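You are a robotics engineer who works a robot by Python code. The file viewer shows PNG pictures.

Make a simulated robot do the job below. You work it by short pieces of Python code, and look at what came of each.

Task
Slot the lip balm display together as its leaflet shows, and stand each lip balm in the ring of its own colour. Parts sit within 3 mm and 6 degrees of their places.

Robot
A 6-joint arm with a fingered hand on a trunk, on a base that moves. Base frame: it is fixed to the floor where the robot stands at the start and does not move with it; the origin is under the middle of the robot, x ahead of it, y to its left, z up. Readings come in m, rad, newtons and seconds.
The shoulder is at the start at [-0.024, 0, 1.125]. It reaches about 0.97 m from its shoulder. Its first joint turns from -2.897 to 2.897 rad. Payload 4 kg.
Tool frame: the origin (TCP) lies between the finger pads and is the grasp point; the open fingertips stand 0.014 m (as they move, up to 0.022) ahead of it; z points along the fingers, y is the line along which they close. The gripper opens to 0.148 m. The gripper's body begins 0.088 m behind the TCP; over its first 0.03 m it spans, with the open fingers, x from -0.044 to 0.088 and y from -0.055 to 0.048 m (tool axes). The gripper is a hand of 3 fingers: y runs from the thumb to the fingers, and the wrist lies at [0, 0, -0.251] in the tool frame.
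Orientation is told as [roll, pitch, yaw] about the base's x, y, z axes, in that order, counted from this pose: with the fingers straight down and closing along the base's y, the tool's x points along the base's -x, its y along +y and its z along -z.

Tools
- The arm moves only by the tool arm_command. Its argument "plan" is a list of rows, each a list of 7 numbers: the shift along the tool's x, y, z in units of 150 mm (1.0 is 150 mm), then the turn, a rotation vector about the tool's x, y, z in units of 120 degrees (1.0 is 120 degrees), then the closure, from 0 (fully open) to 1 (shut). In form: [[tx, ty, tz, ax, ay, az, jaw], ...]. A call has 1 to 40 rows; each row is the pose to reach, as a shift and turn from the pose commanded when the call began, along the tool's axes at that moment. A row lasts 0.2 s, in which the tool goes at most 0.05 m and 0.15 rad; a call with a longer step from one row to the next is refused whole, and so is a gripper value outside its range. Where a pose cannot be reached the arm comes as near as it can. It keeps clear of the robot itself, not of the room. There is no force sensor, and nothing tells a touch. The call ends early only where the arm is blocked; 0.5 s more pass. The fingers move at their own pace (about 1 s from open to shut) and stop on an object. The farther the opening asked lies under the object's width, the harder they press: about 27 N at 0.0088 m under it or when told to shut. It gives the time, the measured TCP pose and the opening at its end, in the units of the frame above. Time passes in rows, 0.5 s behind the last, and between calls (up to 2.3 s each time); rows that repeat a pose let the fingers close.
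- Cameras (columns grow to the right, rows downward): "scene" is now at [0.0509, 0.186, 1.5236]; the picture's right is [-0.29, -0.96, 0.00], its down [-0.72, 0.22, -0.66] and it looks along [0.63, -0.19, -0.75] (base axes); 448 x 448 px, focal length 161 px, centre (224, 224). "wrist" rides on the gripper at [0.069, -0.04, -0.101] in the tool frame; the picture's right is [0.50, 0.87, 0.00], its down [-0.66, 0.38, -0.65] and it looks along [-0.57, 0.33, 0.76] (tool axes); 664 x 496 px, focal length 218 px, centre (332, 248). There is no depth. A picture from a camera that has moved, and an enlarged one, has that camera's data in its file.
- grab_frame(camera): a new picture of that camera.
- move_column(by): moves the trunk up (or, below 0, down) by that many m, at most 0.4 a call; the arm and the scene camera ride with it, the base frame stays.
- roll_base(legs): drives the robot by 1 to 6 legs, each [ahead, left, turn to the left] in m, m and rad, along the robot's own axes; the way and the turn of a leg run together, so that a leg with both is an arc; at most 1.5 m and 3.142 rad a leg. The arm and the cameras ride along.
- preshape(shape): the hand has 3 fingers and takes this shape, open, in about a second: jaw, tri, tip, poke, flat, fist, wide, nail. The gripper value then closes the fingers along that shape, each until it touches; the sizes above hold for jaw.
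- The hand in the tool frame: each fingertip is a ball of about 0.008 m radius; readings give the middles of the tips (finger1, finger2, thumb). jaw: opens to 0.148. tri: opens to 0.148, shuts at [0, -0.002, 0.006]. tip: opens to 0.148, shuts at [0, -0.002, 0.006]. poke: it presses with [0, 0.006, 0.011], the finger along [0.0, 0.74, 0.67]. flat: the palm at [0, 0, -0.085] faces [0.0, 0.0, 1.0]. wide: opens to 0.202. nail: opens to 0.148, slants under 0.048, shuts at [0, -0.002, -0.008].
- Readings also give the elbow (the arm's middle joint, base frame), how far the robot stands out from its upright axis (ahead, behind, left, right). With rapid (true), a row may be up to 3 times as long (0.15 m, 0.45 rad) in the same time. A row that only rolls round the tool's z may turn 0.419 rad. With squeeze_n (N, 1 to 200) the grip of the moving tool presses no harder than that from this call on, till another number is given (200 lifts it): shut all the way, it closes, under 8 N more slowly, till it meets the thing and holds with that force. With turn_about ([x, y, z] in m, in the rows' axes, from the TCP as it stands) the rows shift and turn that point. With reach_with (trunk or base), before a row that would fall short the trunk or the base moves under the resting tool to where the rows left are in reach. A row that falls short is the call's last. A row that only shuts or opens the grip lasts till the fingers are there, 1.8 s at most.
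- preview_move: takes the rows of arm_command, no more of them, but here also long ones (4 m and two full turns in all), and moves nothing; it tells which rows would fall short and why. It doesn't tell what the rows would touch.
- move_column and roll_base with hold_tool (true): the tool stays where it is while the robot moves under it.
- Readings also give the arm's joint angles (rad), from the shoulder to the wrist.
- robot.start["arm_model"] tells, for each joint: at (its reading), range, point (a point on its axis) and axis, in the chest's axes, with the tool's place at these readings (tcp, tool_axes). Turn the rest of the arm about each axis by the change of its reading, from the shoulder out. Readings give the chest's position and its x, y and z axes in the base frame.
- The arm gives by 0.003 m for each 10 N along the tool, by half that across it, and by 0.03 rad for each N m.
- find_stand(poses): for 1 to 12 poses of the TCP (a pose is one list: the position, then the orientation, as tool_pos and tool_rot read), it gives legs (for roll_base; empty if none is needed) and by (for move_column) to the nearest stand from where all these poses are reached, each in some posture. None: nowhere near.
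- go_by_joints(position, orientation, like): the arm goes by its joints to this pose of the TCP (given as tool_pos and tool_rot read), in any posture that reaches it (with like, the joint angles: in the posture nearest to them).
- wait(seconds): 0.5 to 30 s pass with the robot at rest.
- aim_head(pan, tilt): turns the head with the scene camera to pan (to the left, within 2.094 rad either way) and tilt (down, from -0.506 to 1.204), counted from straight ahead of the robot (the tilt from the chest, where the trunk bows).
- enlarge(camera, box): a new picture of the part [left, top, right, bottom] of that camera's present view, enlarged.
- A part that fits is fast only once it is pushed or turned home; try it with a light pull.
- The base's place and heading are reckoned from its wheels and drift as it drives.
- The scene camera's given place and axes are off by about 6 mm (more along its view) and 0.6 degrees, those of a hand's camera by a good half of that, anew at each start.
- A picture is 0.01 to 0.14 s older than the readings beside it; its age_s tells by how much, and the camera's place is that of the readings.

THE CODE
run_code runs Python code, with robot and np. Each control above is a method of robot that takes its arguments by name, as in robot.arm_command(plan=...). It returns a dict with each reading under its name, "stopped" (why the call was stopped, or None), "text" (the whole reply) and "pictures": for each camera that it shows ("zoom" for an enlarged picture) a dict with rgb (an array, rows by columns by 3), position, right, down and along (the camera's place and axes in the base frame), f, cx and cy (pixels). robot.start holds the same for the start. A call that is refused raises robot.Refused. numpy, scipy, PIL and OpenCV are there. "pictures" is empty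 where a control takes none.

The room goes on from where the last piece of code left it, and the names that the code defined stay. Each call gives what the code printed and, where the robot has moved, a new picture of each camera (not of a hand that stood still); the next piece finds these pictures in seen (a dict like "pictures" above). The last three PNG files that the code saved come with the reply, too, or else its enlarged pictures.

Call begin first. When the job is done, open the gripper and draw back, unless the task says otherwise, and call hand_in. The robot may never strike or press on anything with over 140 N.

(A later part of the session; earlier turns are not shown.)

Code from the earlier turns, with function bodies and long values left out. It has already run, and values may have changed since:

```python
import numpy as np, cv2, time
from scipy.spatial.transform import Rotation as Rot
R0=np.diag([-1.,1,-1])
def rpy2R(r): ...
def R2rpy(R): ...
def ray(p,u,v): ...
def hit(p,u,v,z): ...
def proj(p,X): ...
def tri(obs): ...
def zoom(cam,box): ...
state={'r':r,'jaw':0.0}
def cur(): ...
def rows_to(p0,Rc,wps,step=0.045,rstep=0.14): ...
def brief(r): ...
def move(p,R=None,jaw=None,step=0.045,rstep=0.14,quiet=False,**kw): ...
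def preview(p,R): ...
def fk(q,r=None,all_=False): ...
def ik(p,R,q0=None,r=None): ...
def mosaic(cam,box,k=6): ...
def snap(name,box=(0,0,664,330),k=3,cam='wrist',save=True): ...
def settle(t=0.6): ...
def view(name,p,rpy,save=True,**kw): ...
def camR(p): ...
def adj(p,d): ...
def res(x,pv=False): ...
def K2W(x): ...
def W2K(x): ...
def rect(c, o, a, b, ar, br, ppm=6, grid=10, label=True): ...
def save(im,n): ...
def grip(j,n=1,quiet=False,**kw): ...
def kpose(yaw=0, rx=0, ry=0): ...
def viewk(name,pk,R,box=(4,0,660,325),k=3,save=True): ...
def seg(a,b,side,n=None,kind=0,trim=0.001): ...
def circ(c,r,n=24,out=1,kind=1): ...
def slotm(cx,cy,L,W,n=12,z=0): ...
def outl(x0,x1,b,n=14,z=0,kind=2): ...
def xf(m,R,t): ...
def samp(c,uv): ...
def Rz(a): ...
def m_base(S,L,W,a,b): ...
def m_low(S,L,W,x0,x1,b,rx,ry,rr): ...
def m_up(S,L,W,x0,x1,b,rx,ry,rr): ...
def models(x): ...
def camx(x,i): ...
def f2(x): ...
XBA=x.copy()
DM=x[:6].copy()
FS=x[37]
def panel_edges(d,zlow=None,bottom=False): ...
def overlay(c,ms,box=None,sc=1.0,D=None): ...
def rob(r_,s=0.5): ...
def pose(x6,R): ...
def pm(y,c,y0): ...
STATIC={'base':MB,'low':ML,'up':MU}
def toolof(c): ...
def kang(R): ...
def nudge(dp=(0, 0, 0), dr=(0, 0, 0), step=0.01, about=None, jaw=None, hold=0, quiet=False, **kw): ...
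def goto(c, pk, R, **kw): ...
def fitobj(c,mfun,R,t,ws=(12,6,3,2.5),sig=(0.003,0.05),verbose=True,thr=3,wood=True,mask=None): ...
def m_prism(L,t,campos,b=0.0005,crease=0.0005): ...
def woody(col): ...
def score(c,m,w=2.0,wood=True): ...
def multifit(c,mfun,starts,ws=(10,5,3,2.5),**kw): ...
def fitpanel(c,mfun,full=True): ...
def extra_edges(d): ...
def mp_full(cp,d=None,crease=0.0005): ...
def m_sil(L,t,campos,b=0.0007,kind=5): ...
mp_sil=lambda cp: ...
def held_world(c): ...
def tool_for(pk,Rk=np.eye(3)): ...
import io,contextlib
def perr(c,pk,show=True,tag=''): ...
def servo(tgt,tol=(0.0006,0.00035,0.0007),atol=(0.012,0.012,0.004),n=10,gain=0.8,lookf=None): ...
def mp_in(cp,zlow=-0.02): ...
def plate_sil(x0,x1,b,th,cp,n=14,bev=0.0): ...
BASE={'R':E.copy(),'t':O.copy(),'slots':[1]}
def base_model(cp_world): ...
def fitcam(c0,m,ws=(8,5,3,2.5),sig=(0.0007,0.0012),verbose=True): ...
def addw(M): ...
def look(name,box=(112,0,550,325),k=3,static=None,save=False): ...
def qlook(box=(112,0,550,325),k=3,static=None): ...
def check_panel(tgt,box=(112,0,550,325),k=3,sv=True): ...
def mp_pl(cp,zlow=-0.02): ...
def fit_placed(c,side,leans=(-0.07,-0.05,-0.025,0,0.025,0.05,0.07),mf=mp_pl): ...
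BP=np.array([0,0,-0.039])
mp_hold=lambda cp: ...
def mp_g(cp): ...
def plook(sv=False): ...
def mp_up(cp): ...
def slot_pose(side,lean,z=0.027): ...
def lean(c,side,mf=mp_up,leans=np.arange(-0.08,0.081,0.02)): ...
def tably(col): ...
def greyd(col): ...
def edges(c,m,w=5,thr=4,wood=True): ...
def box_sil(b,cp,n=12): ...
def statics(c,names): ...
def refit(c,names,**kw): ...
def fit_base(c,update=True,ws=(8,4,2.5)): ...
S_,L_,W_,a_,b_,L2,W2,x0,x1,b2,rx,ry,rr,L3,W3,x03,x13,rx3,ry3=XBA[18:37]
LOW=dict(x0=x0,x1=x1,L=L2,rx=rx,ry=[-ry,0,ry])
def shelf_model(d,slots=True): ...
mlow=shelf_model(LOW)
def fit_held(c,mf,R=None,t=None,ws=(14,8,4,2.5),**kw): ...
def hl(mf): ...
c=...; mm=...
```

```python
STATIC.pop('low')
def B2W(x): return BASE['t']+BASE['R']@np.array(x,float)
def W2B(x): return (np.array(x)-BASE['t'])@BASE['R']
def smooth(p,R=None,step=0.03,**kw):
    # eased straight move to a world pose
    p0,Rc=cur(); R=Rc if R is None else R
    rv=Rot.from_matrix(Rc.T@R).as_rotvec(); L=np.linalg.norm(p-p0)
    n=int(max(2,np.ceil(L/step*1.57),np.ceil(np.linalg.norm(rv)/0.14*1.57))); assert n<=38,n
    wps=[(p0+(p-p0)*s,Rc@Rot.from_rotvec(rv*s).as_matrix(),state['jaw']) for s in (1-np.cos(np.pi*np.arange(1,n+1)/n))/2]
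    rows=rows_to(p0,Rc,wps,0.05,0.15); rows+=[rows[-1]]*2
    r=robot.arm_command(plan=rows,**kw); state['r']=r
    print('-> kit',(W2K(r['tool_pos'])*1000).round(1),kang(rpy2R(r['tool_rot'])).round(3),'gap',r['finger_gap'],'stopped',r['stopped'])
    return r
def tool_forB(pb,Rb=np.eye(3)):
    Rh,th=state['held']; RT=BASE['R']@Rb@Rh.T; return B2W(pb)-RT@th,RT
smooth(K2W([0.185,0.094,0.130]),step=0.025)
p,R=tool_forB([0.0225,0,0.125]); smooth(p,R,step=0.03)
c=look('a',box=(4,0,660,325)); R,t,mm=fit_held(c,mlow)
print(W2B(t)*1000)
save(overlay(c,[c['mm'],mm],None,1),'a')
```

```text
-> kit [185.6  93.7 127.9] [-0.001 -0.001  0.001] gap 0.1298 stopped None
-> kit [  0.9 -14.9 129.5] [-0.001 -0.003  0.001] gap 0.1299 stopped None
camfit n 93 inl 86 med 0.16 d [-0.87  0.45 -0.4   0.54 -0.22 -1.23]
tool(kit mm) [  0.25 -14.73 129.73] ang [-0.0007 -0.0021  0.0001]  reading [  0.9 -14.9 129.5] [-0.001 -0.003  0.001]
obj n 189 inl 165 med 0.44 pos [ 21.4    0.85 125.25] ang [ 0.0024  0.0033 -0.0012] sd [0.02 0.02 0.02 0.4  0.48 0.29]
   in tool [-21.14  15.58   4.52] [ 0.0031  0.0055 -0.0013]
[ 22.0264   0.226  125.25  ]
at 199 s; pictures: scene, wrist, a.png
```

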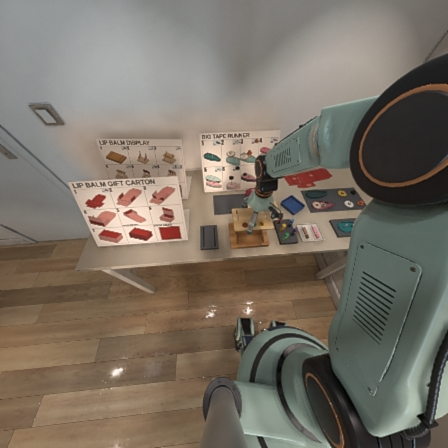

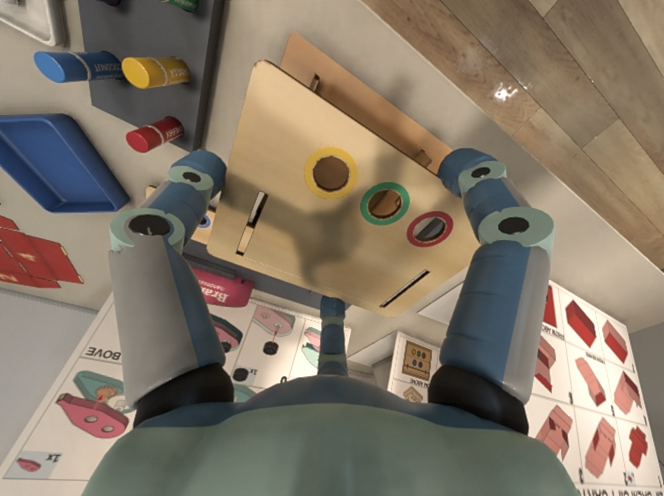

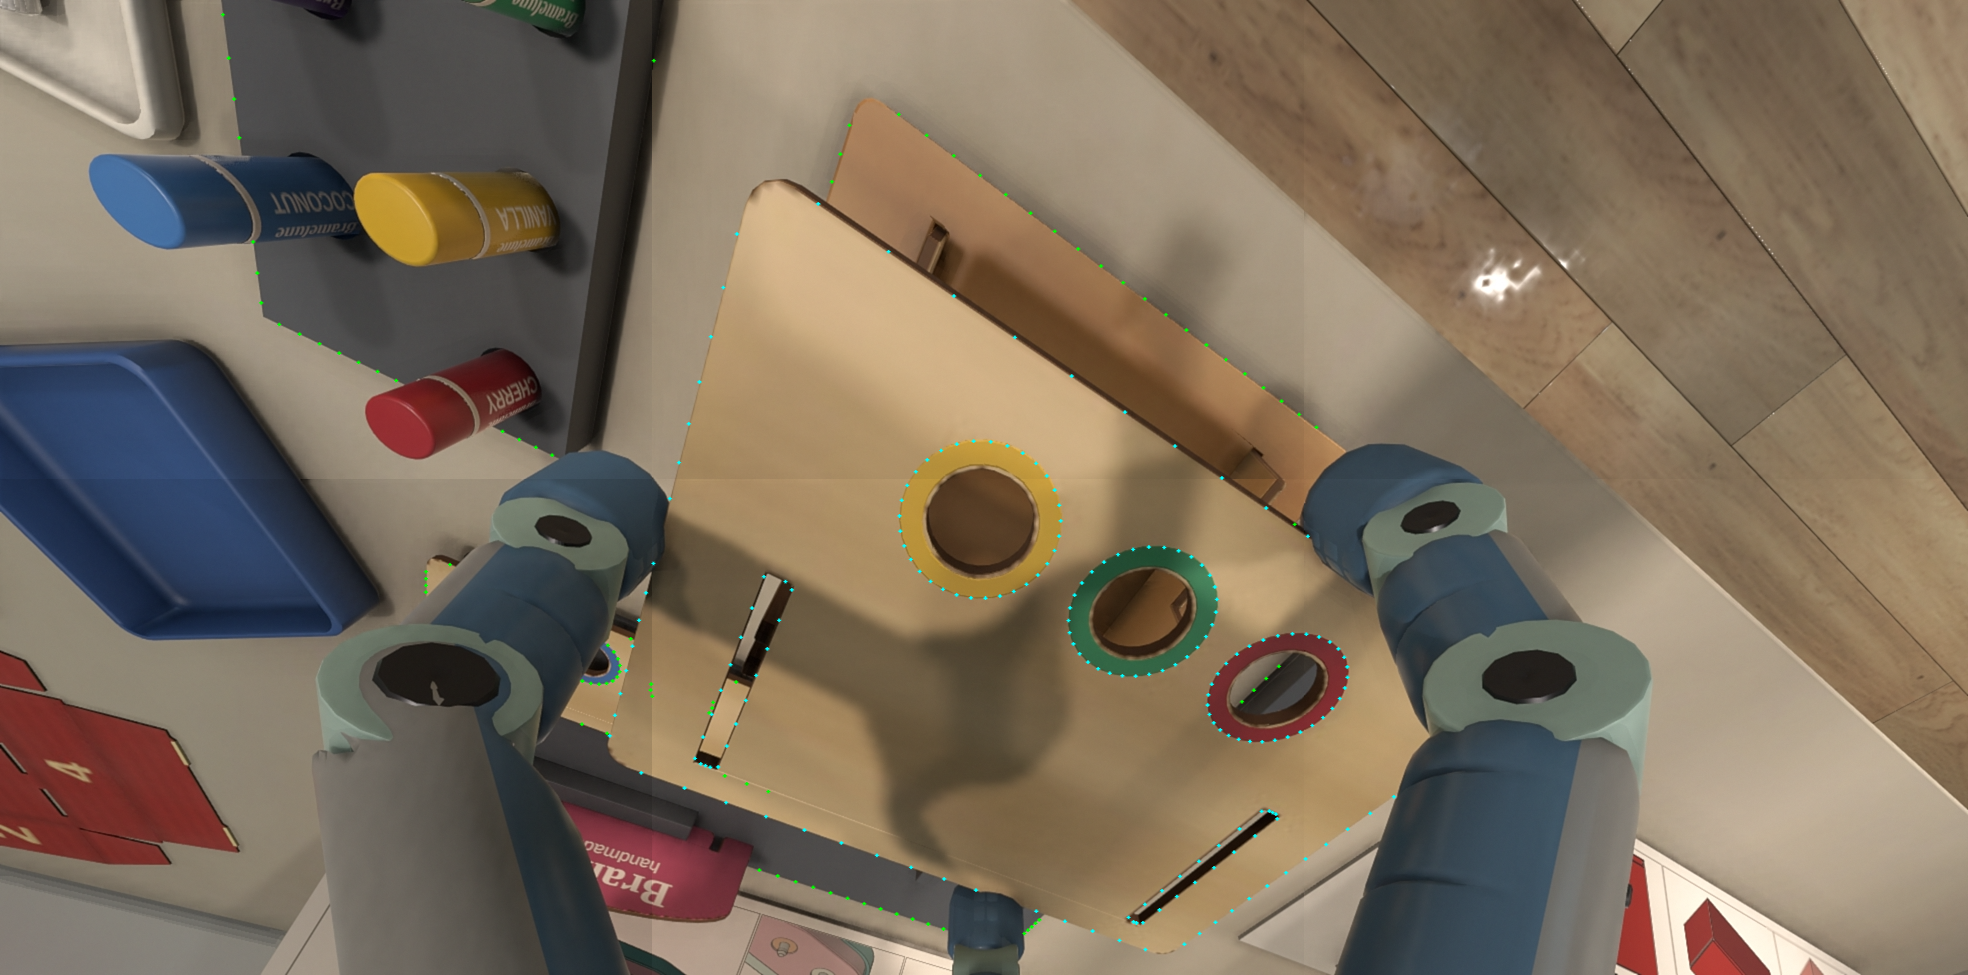

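```python
def occ_plate(c,m,R,t,x0,x1,b=0.08,mg=0.004):
    o=R.T@(c['position']-t); X=(m[:,:3]-t)@R
    s=(o[2]+0.002)/(o[2]-X[:,2]); H=o+s[:,None]*(X-o)
    return (s>0)&(s<1)&(H[:,0]>x0-mg)&(H[:,0]<x1+mg)&(np.abs(H[:,1])<b+mg)
def raw(box,k=3,name='a'):
    M=snap(name,box,k,save=False); addw(M); c=adj(M,DM); c['f']=c['f']*FS; c['tool']=toolof(c); return c
def slook(mf,d,box=(4,0,550,325),names=None):
    c=raw(box); R,t=held_world(c); m=statics(c,names or list(STATIC))
    m=m[~occ_plate(c,m,R,t,d['x0'],d['x1'])]
    c=fitcam(c,m,verbose=False); c['tool']=toolof(c)
    with contextlib.redirect_stdout(io.StringIO()): R,t,mm=fit_held(c,mf,ws=(10,5,2.5))
    c['pm']=mm
    print('   in tool',(state['held'][1]*1000).round(2),Rot.from_matrix(R0@state['held'][0]).as_rotvec().round(4),'tool',(W2K(c['tool'][0])*1000).round(2),c['fit'][:2],len(mm))
    return c
def perr(c,pb,show=True,tag=''):
    Rp,tp=held_world(c); pw=tp+Rp@BP; e=W2B(pw)-np.array(pb); a=Rot.from_matrix(BASE['R'].T@Rp).as_rotvec()
    if show: print(tag,'err mm',(e*1000).round(2),'mrad',(a*1000).round(1))
    return e,a,pw
BP=np.zeros(3)
lf=lambda:slook(mlow,LOW)
c=servo([0.0235,-0.0002,0.110],n=3,tol=(0.002,0.001,0.0015),atol=(0.008,0.01,0.005),lookf=lf)
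c=servo([0.0235,-0.0002,0.1035],n=8,tol=(0.0015,0.0003,0.001),atol=(0.008,0.01,0.005),lookf=lf)
c6=raw((222,180,332,262),k=6); R,t=held_world(c6)
save(c6['rgb'],'b')
save(overlay(c,[c['mm'],c['pm']],None,0.7),'a')
```

```text
in tool [-21.11  15.56   4.5 ] [ 0.003   0.0053 -0.0014] tool [  0.25 -14.72 129.75] (67, 67) 191
0 err mm [-1.5   0.41 15.28] mrad [ 2.3  3.2 -5.1]
   in tool [-21.08  15.54   4.49] [ 0.0032  0.005  -0.0017] tool [  0.99 -13.35 117.51] (79, 75) 191
1 err mm [-0.92  1.95  3.04] mrad [2.  3.7 3.5]
   in tool [-21.1   15.56   4.49] [ 0.0028  0.0056 -0.0017] tool [  0.96 -14.46 114.52] (76, 74) 190
2 err mm [-0.95  0.87  0.05] mrad [1.9 3.7 4. ]
   in tool [-21.09  15.54   4.49] [ 0.0032  0.0052 -0.0017] tool [  0.96 -14.46 114.51] (76, 74) 192
0 err mm [-0.95  0.85  6.55] mrad [2.3 3.4 4. ]
   in tool [-21.11  15.56   4.5 ] [ 0.0029  0.0052 -0.0016] tool [  0.7  -15.76 108.97] (95, 92) 190
1 err mm [-1.21 -0.41  1.03] mrad [2.8 2.5 4.8]
   in tool [-21.11  15.56   4.5 ] [ 0.0029  0.0052 -0.0015] tool [  1.77 -15.74 109.  ] (91, 91) 190
2 err mm [ 0.01 -0.59  1.04] mrad [ 2.5  3.  -4.8]
   in tool [-21.11  15.56   4.5 ] [ 0.0029  0.005  -0.0016] tool [  1.78 -15.44 107.77] (89, 89) 190
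3 err mm [ 0.01 -0.3  -0.2 ] mrad [ 1.3  2.8 -4.8]
   in tool [-21.23  15.4    4.49] [ 0.0029  0.0054 -0.0036] tool [  1.94 -15.55 107.78] (94, 94) 189
4 err mm [ 0.15 -0.38 -0.2 ] mrad [1.8 4.2 2.2]
   in tool [-21.21  15.43   4.49] [ 0.0029  0.0058 -0.0031] tool [  1.96 -14.4  107.66] (93, 90) 190
5 err mm [ 0.16  0.79 -0.33] mrad [1.1 4.4 2.3]
   in tool [-21.21  15.43   4.48] [ 0.003   0.0059 -0.003 ] tool [  2.96 -14.7  108.5 ] (94, 91) 189
6 err mm [1.15 0.5  0.53] mrad [2.1 4.7 3. ]
   in tool [-21.2   15.43   4.48] [ 0.0029  0.0057 -0.0032] tool [  2.91 -15.34 108.45] (96, 92) 190
7 err mm [ 1.11 -0.17  0.47] mrad [1.1 4.5 1.7]
at 205 s; pictures: scene, wrist, b.png, a.png
```

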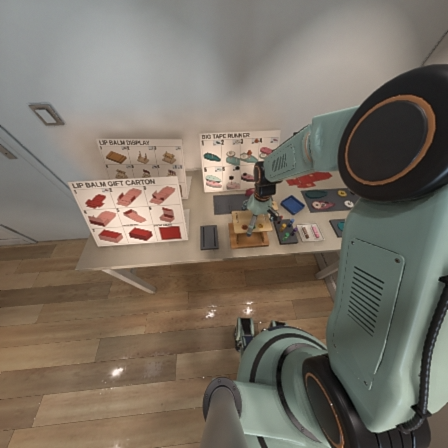

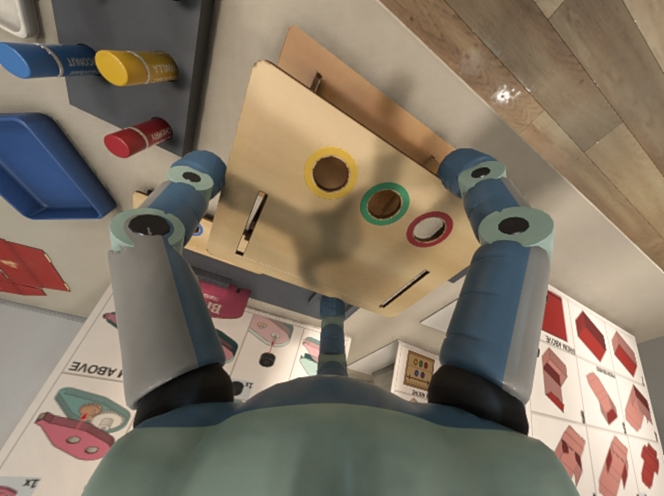

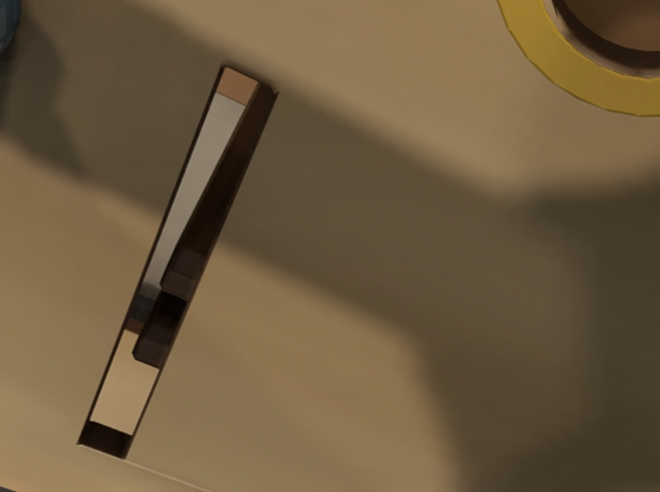

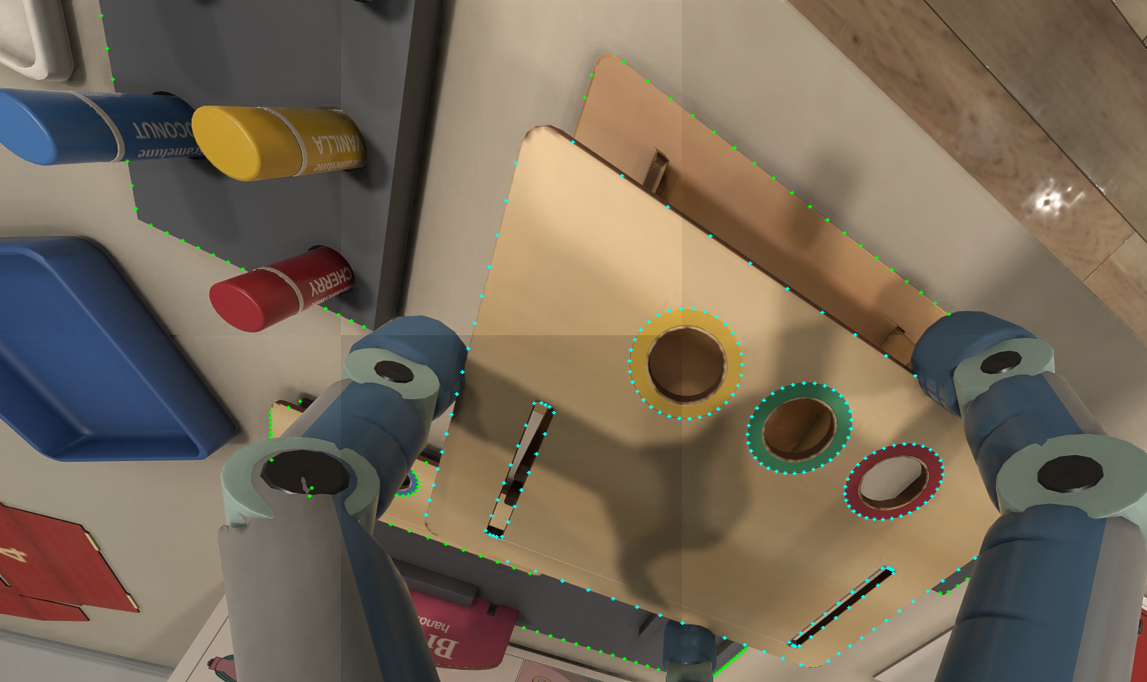

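```python
nudge([0,0.0001,-0.006],step=0.0012,hold=2)
c=lf(); perr(c,[0.0235,-0.0002,0.101])
c6=raw((222,180,442,330),k=6); save(c6['rgb'],'b')
```

```text
-> kit [ -0.3 -14.7 102.2] [-0.002 -0.002  0.009] gap 0.1299 stopped None
   in tool [-21.2   15.43   4.48] [ 0.0029  0.0059 -0.0032] tool [  0.92 -15.31 101.79] (97, 95) 190
 err mm [-0.89 -0.11 -3.68] mrad [1.5 4.4 2.5]
at 207 s; pictures: scene, wrist, b.png
```

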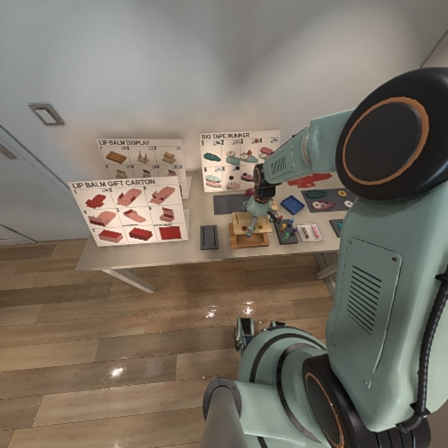

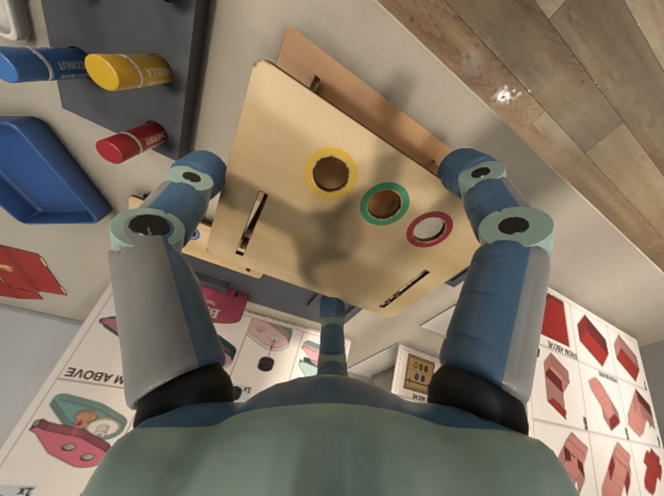

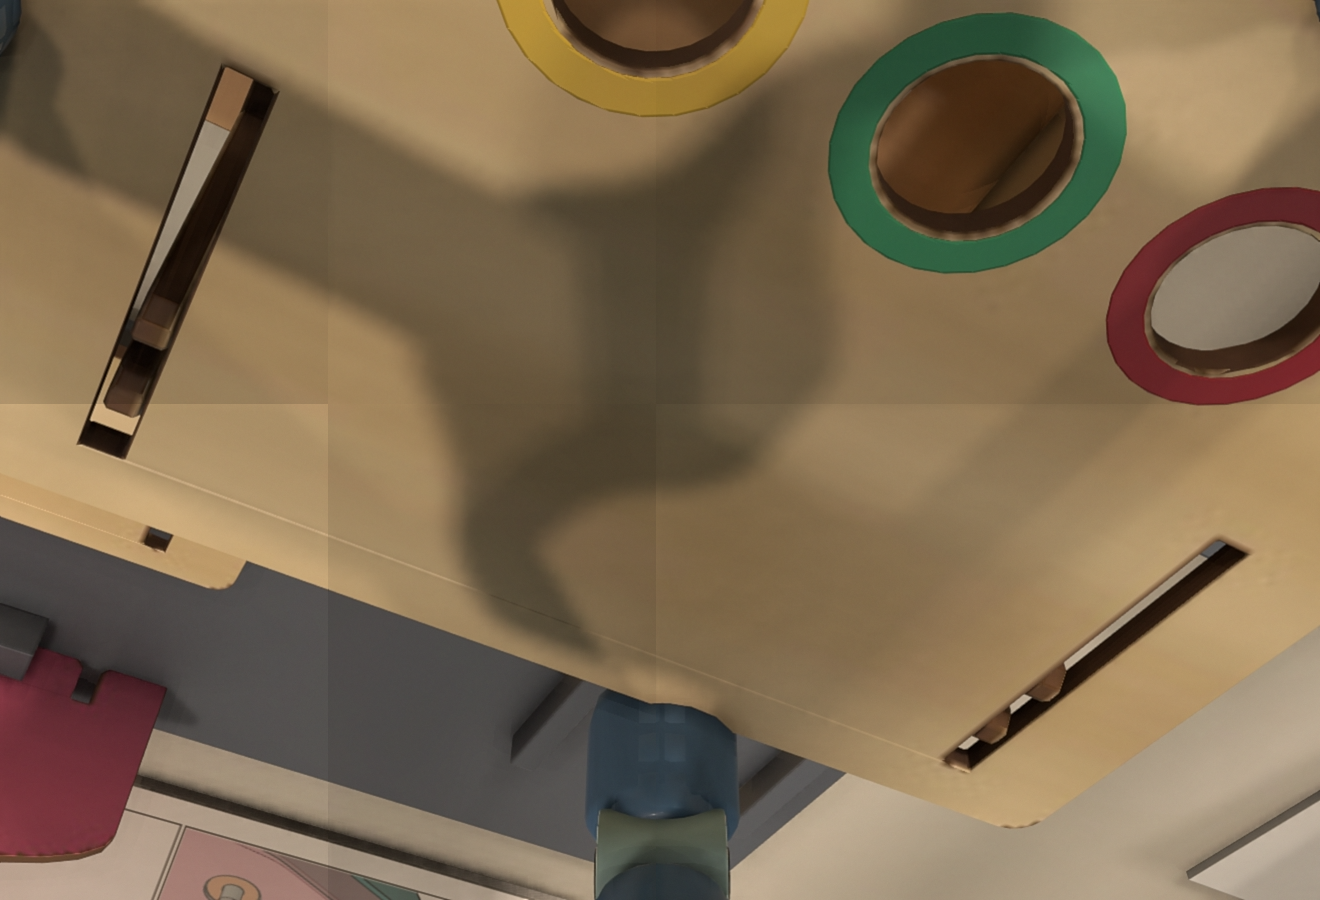

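```python
tg=np.array([0.0228,-0.0002,0.0])
for z in (0.088,0.078,0.068):
    e,a,pw=perr(c,tg+[0,0,z],show=False)
    nudge(-e*[0.6,0.6,1],step=0.003,hold=2,quiet=True); c=lf(); perr(c,tg+[0,0,z])
c=servo(tg+[0,0,0.063],n=7,tol=(0.0004,0.0007,0.001),atol=(0.008,0.01,0.007),lookf=lf)
save(overlay(c,[c['mm'],c['pm']],None,0.8),'a')
```

```text
in tool [-21.22  15.45   4.48] [ 0.0028  0.0055 -0.0034] tool [  2.04 -16.41  92.77] (103, 101) 185
 err mm [ 0.94 -1.2   0.31] mrad [0.9 3.4 2.4]
   in tool [-21.22  15.46   4.5 ] [ 0.0031  0.0059 -0.0026] tool [  1.52 -14.55  82.87] (106, 101) 185
 err mm [0.43 0.69 0.37] mrad [1.9 5.3 3.3]
   in tool [-21.22  15.46   4.48] [ 0.0031  0.0057 -0.0028] tool [  1.87 -15.43  71.78] (123, 104) 183
 err mm [ 0.77 -0.19 -0.66] mrad [2.  2.8 3.5]
   in tool [-21.22  15.46   4.48] [ 0.0032  0.0058 -0.0028] tool [  1.87 -15.43  71.78] (123, 105) 184
0 err mm [ 0.77 -0.19  4.34] mrad [2.  3.  3.5]
   in tool [-21.2   15.45   4.48] [ 0.0033  0.0056 -0.0029] tool [  0.68 -15.25  68.77] (122, 107) 181
1 err mm [-0.44 -0.03  1.29] mrad [1.9 4.5 3.3]
   in tool [-21.2   15.3    4.44] [ 0.0016  0.0054 -0.003 ] tool [  1.75 -15.22  67.19] (124, 108) 183
2 err mm [ 0.64 -0.16 -0.26] mrad [-0.5  4.6  2.5]
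   in tool [-21.21  15.3    4.44] [ 0.0016  0.0053 -0.003 ] tool [  0.82 -15.44  67.27] (126, 108) 182
3 err mm [-0.29 -0.35 -0.12] mrad [0.7 2.3 3.6]
at 213 s; pictures: scene, wrist, a.png
```

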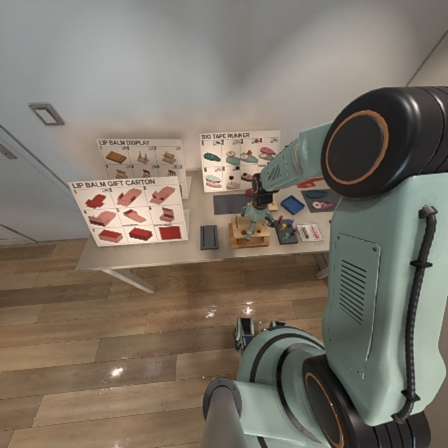

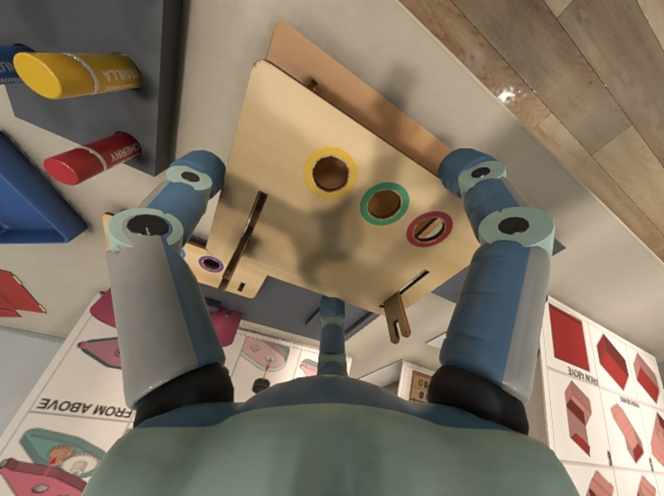

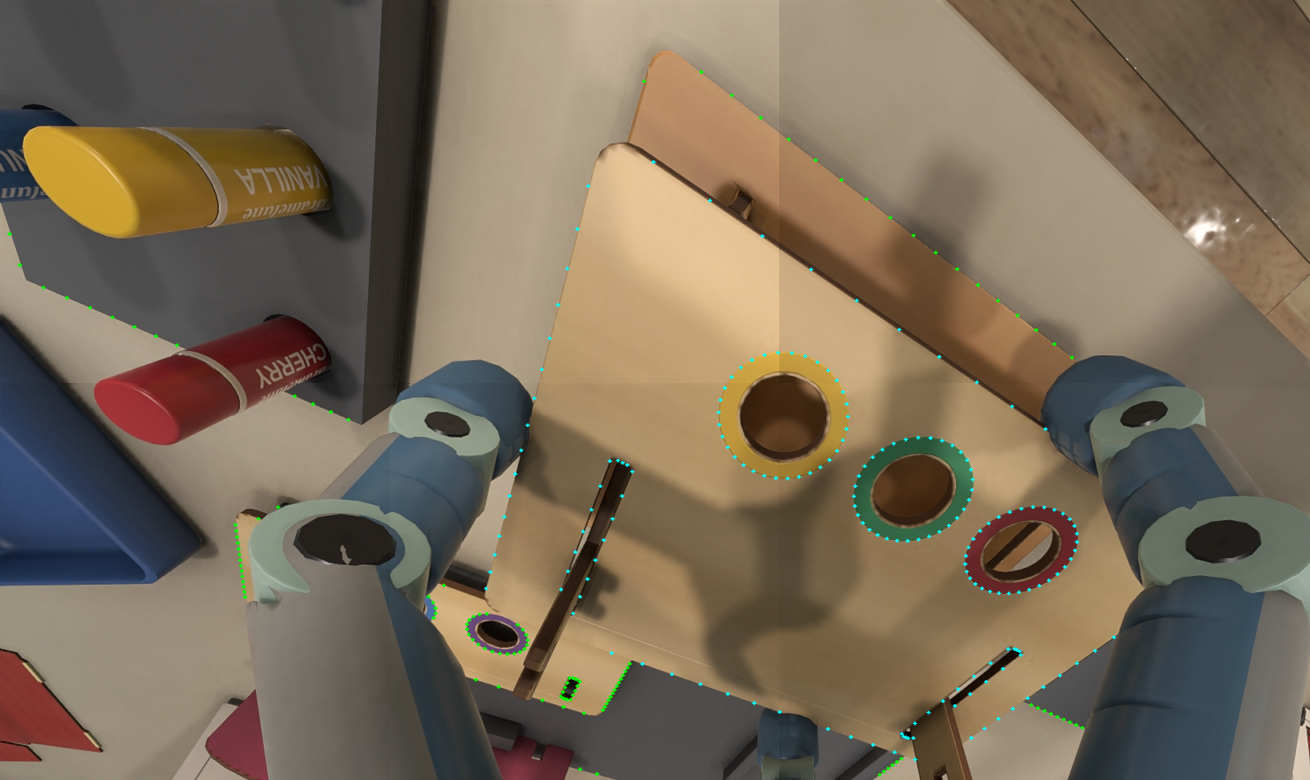

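```python
nudge([0.0005,0.0001,-0.005],step=0.0012,hold=2)
c=lf(); perr(c,tg+[0,0,0.061])
c6=raw((222,180,442,330),k=6); save(c6['rgb'],'b')
```

```text
-> kit [ -0.3 -15.3  62.6] [ 0.    -0.005  0.009] gap 0.1296 stopped None
   in tool [-21.06  15.3    3.12] [ 0.0002 -0.0138 -0.0028] tool [  0.63 -14.93  63.02] (128, 110) 182
 err mm [-0.63  0.17 -0.98] mrad [ -0.3 -20.    3.9]
at 214 s; pictures: scene, wrist, b.png
```

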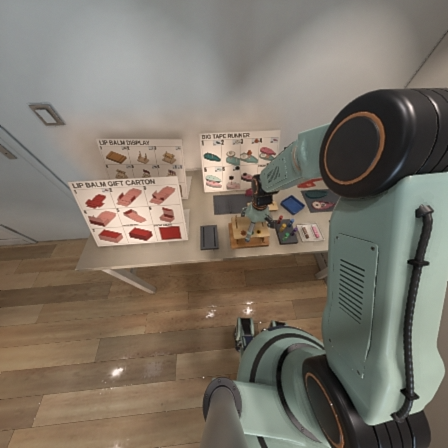

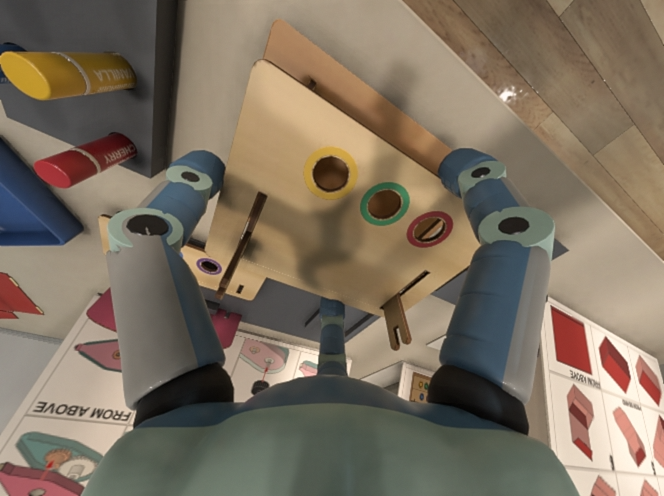

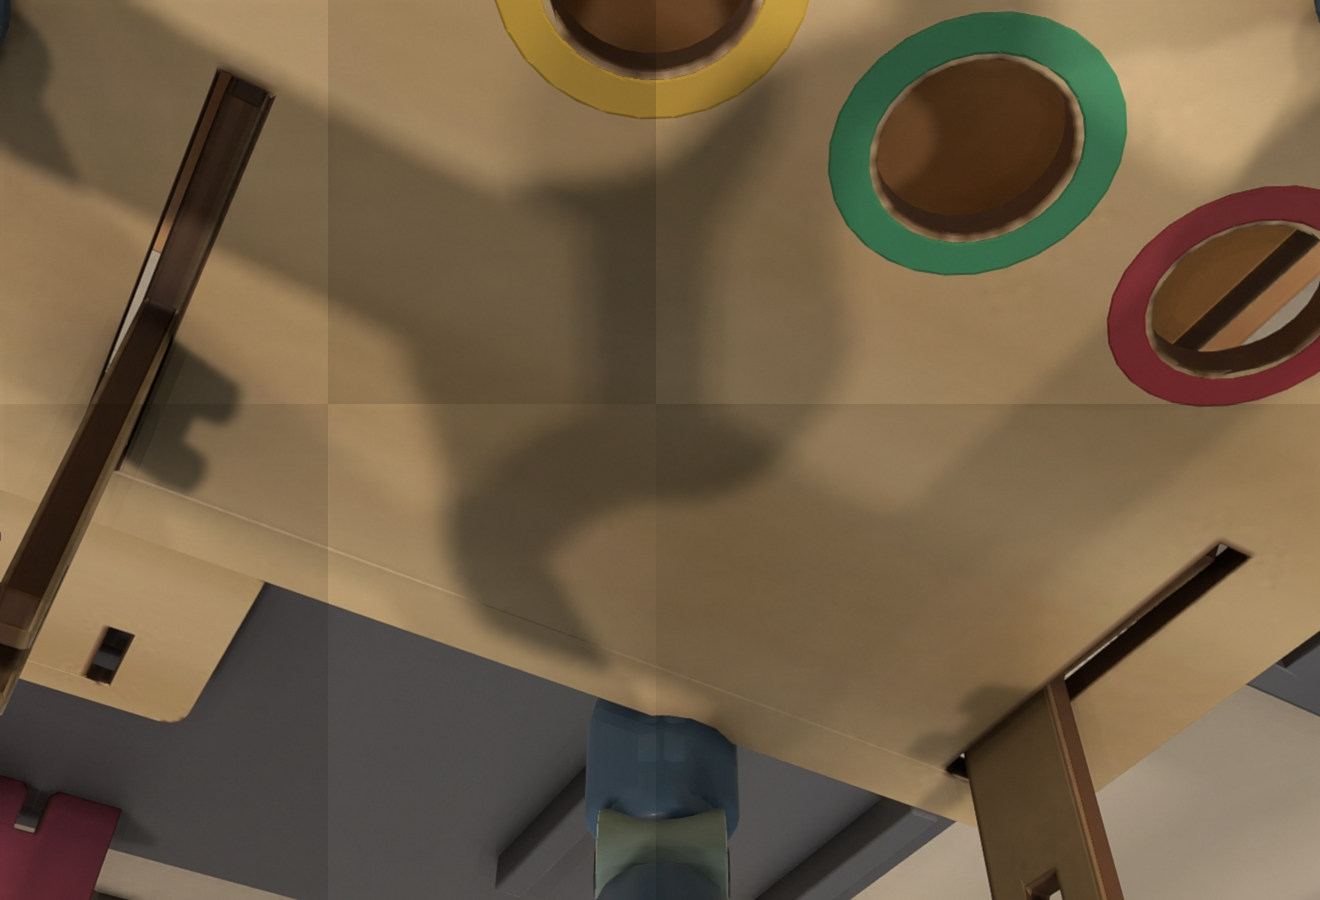

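```python
nudge([0.0005,0,0.002],step=0.001,hold=1)
nudge([0.0008,0,0.0],hold=2)
c=lf(); e,a,pw=perr(c,tg+[0,0,0.061])
for i in range(3):
    if e[0]>0.0004: break
    nudge([0.0006,0,0.0],hold=2,quiet=True); c=lf(); e,a,pw=perr(c,tg+[0,0,0.061])
nudge([0.0002,0,-0.004],step=0.001,hold=2)
c=lf(); e,a,pw=perr(c,tg+[0,0,0.061])
c6=raw((222,180,442,330),k=6); save(c6['rgb'],'b')
```

```text
-> kit [  1.7 -16.2  65.6] [-0.001 -0.002  0.01 ] gap 0.1288 stopped None
-> kit [  3.2 -15.2  65.5] [-0.001 -0.002  0.01 ] gap 0.1293 stopped None
   in tool [-21.09  15.43   3.64] [ 0.006  -0.0069 -0.0024] tool [  2.38 -15.11  65.17] (116, 99) 182
 err mm [1.15 0.09 0.53] mrad [ 5.2 -7.8  3.7]
-> kit [  0.4 -14.7  61.3] [-0.001 -0.002  0.01 ] gap 0.1293 stopped None
   in tool [-21.06  15.41   3.64] [ 0.0062 -0.0066 -0.0034] tool [  1.73 -14.27  60.64] (119, 101) 183
 err mm [ 0.49  0.89 -3.98] mrad [ 4.  -9.   1.8]
at 218 s; pictures: scene, wrist, b.png
```

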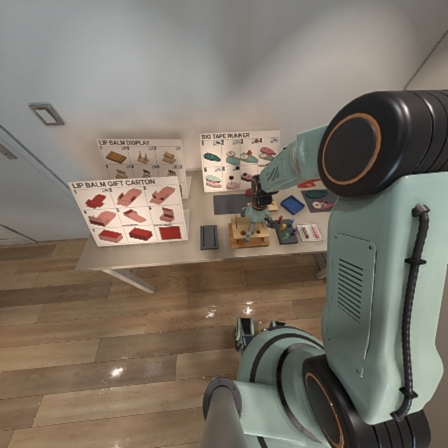

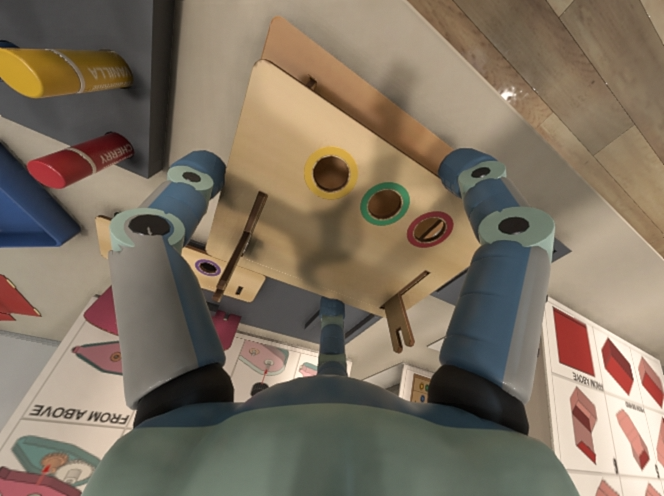

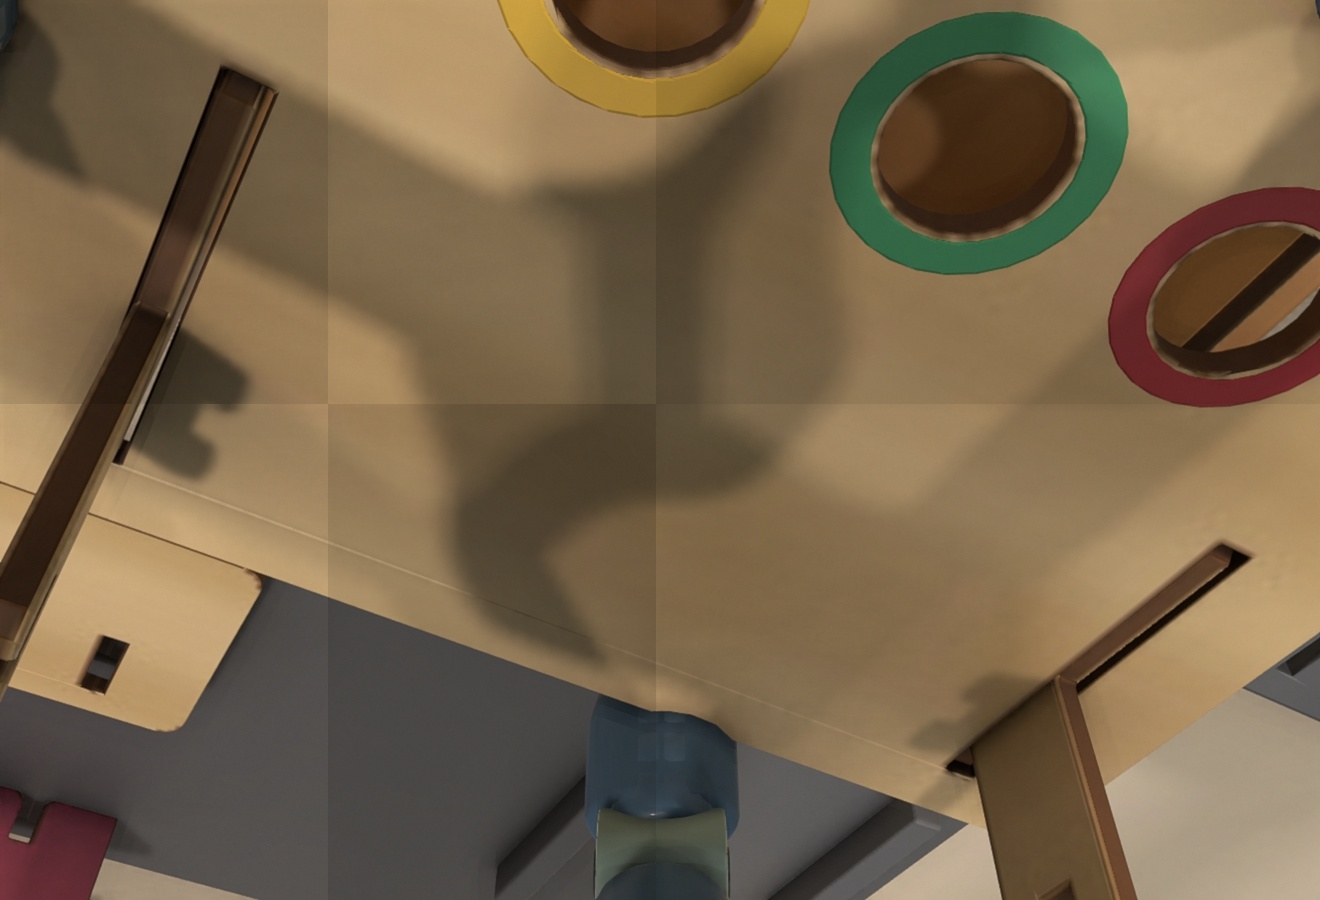

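```python
tg=np.array([0.0229,-0.0001,0.0])
for z in (0.050,0.043,0.037,0.033):
    e,a,pw=perr(c,tg+[0,0,z],show=False)
    nudge(-e*[0.5,0.5,1],step=0.002,hold=2,quiet=True); c=lf(); e,a,pw=perr(c,tg+[0,0,z])
    if abs(state['held'][1][2]-0.00364)>0.001: print('slip'); break
save(overlay(c,[c['mm'],c['pm']],None,0.8),'a')
```

```text
in tool [-21.04  15.44   3.59] [ 0.0062 -0.0071 -0.003 ] tool [  1.53 -15.26  53.38] (121, 106) 177
 err mm [ 0.16 -0.17 -0.19] mrad [ 3.8 -9.3  2.4]
   in tool [-20.93  15.33   3.46] [ 0.0053 -0.0058 -0.004 ] tool [  1.95 -14.39  47.02] (118, 101) 166
 err mm [0.47 0.59 0.58] mrad [ 3.3 -7.9  1.4]
   in tool [-21.07  15.53   3.66] [ 0.0089 -0.007  -0.0018] tool [  1.66 -15.88  40.41] (119, 100) 163
 err mm [ 0.32 -0.69 -0.24] mrad [ 6.9 -9.1  3.4]
   in tool [-21.12  15.5    3.67] [ 0.008  -0.0066 -0.0011] tool [  1.53 -15.31  36.25] (123, 104) 163
 err mm [ 0.24 -0.14 -0.42] mrad [ 5.9 -8.2  4.5]
at 223 s; pictures: scene, wrist, a.png
```

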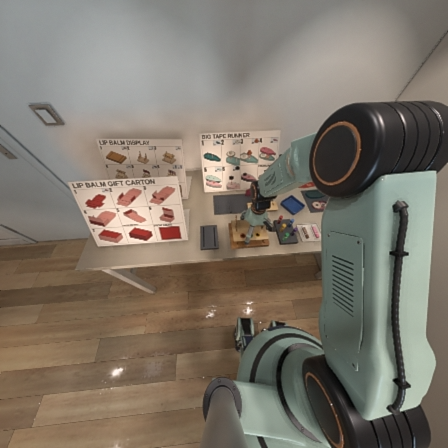

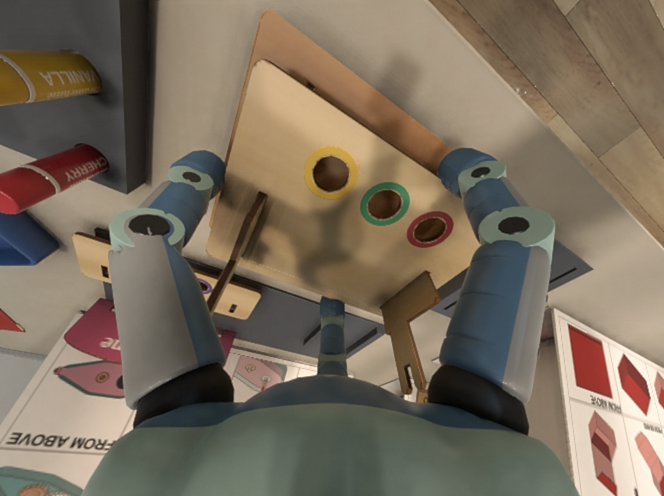

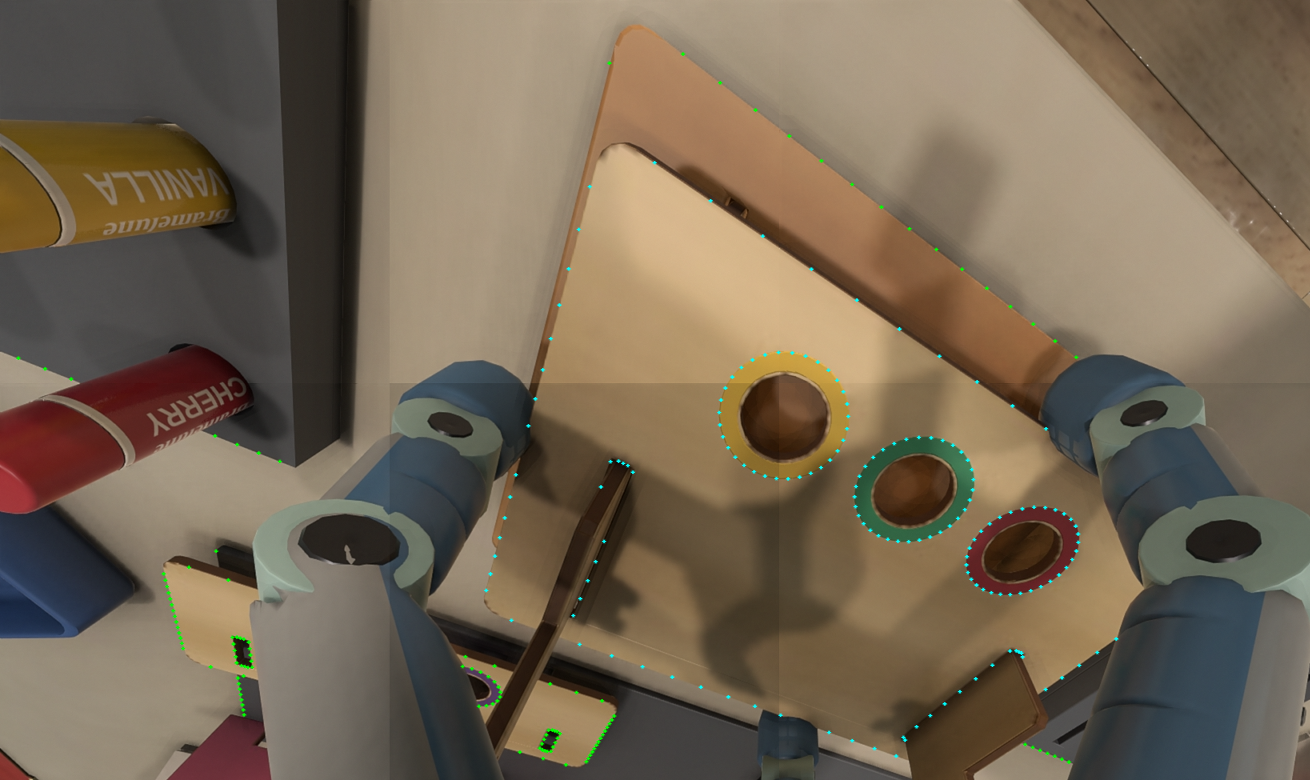

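```python
nudge([0,0,-0.002],step=0.001,hold=2); c=lf(); perr(c,tg+[0,0,0.031])
grip(1.0,n=3,squeeze_n=2)
grip(0.0,n=3)
c=lf(); perr(c,tg+[0,0,0.031])
_,_,m1=lean(c,1); _,_,m2=lean(c,-1)
save(overlay(c,[c['mm'],c['pm'],m1,m2],None,0.8),'a')
```

```text
-> kit [  0.6 -15.1  35. ] [-0.001 -0.002  0.01 ] gap 0.1292 stopped None
   in tool [-21.04  15.41   3.42] [ 0.0025 -0.0011 -0.0017] tool [  1.46 -14.36  34.35] (118, 101) 166
 err mm [ 0.08  0.71 -0.08] mrad [ 0.  -2.4  4.1]
jaw 1.0 gap 0.1306 tips [[0.0624, 0.0352, 0.0069], [-0.0631, 0.0361, 0.0059], [-0.0002, -0.0727, 0.0074]] None
jaw 0.0 gap 0.1468 tips [[0.0704, 0.0408, 0.0066], [-0.0708, 0.0412, 0.006], [0.0, -0.0828, 0.0064]] None
   in tool [-21.03  14.89   3.52] [ 0.0009  0.003  -0.0027] tool [  1.49 -14.36  34.21] (118, 101) 168
 err mm [ 0.11  0.21 -0.28] mrad [-0.4  0.6  3.3]
panel 1 lean [-0.0049 -0.0024  0.0012] org [ 0.35 59.47 26.95] tip [35.18 59.86 97.03] n 18 sc 15.5
panel -1 lean [-0.0015  0.0006 -0.0006] org [  0.07 -59.82  27.  ] tip [ 35.11 -59.74  96.98] n 33 sc 23.3
at 226 s; pictures: scene, wrist, a.png
```

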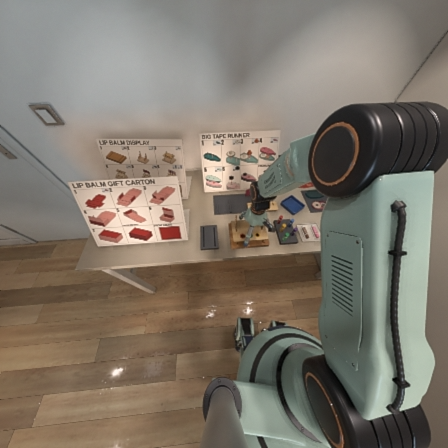

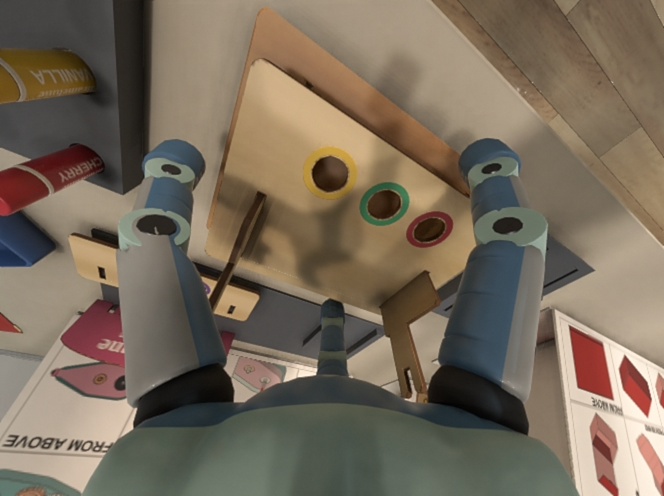

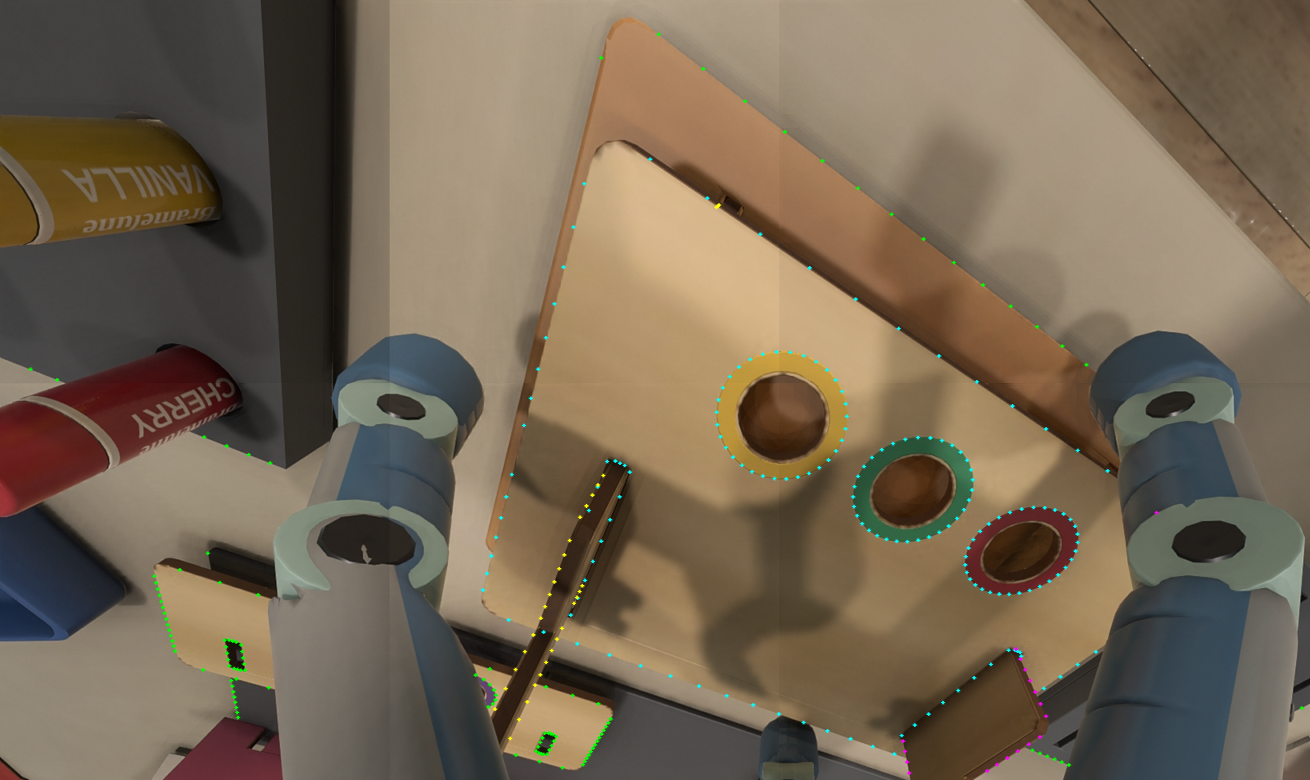

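```python
Rl,tl=held_world(c); state.pop('held')
nudge([0,0,0.020],step=0.005); nudge([0,0,0.095],step=0.015)
YU=-np.pi/2
GU=np.array([0.1728,-0.105,0.0015])
move(K2W([0.1728,-0.105,0.15]),kpose(YU),step=0.03)
grip(0.17,n=1,squeeze_n=7)
move(K2W([0.1728,-0.105,0.06]),kpose(YU),step=0.025); settle()
c=look('a',box=(4,0,660,325),static=['up','pl','bh'])
goto(c,GU+[0,0,0.020],kpose(YU),hold=2)
c=look('a',box=(4,0,660,325),static=['up','pl','bh'])
save(overlay(c,[c['mm']],None,0.8),'a')
```

```text
-> kit [  1.8 -15.4  55.2] [ 0.001 -0.003  0.01 ] gap 0.1468 stopped None
-> kit [  3.4 -14.7 151.1] [ 0.001 -0.003  0.01 ] gap 0.1468 stopped None
t 232.3 pos [0.6321, 0.0694, 0.9698] rot [-0.004, 0.004, -1.39] gap 0.1468 q [-0.105, 0.817, 0.0, 1.004, -0.012, 1.194, -0.072] stopped None
jaw 0.17 gap 0.1231 tips [[0.0591, 0.0341, 0.0069], [-0.06, 0.0354, 0.0061], [0.0007, -0.0693, 0.0063]] None
t 235.1 pos [0.6351, 0.0724, 0.8764] rot [0.004, -0.007, -1.389] gap 0.1214 q [-0.112, 0.934, 0.0, 1.049, -0.024, 1.023, -0.058] stopped None
camfit n 167 inl 165 med 0.17 d [ 0.24  0.1   1.02  0.4   0.47 -0.3 ]
tool(kit mm) [ 173.64 -102.89   58.15] ang [-0.0012 -0.0087 -1.5712]  reading [ 174.4 -103.    58.1] [-0.002 -0.009 -1.571]
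-> kit [ 172.  -107.1   21.2] [ 0.001  0.005 -1.573] gap 0.1214 stopped None
camfit n 159 inl 154 med 0.3 d [ 0.89  0.36  0.16  0.55 -0.16 -0.32]
tool(kit mm) [ 172.68 -107.1    20.78] ang [ 0.0001  0.005  -1.5696]  reading [ 172.  -107.1   21.2] [ 0.001  0.005 -1.573]
at 237 s; pictures: scene, wrist, a.png
```

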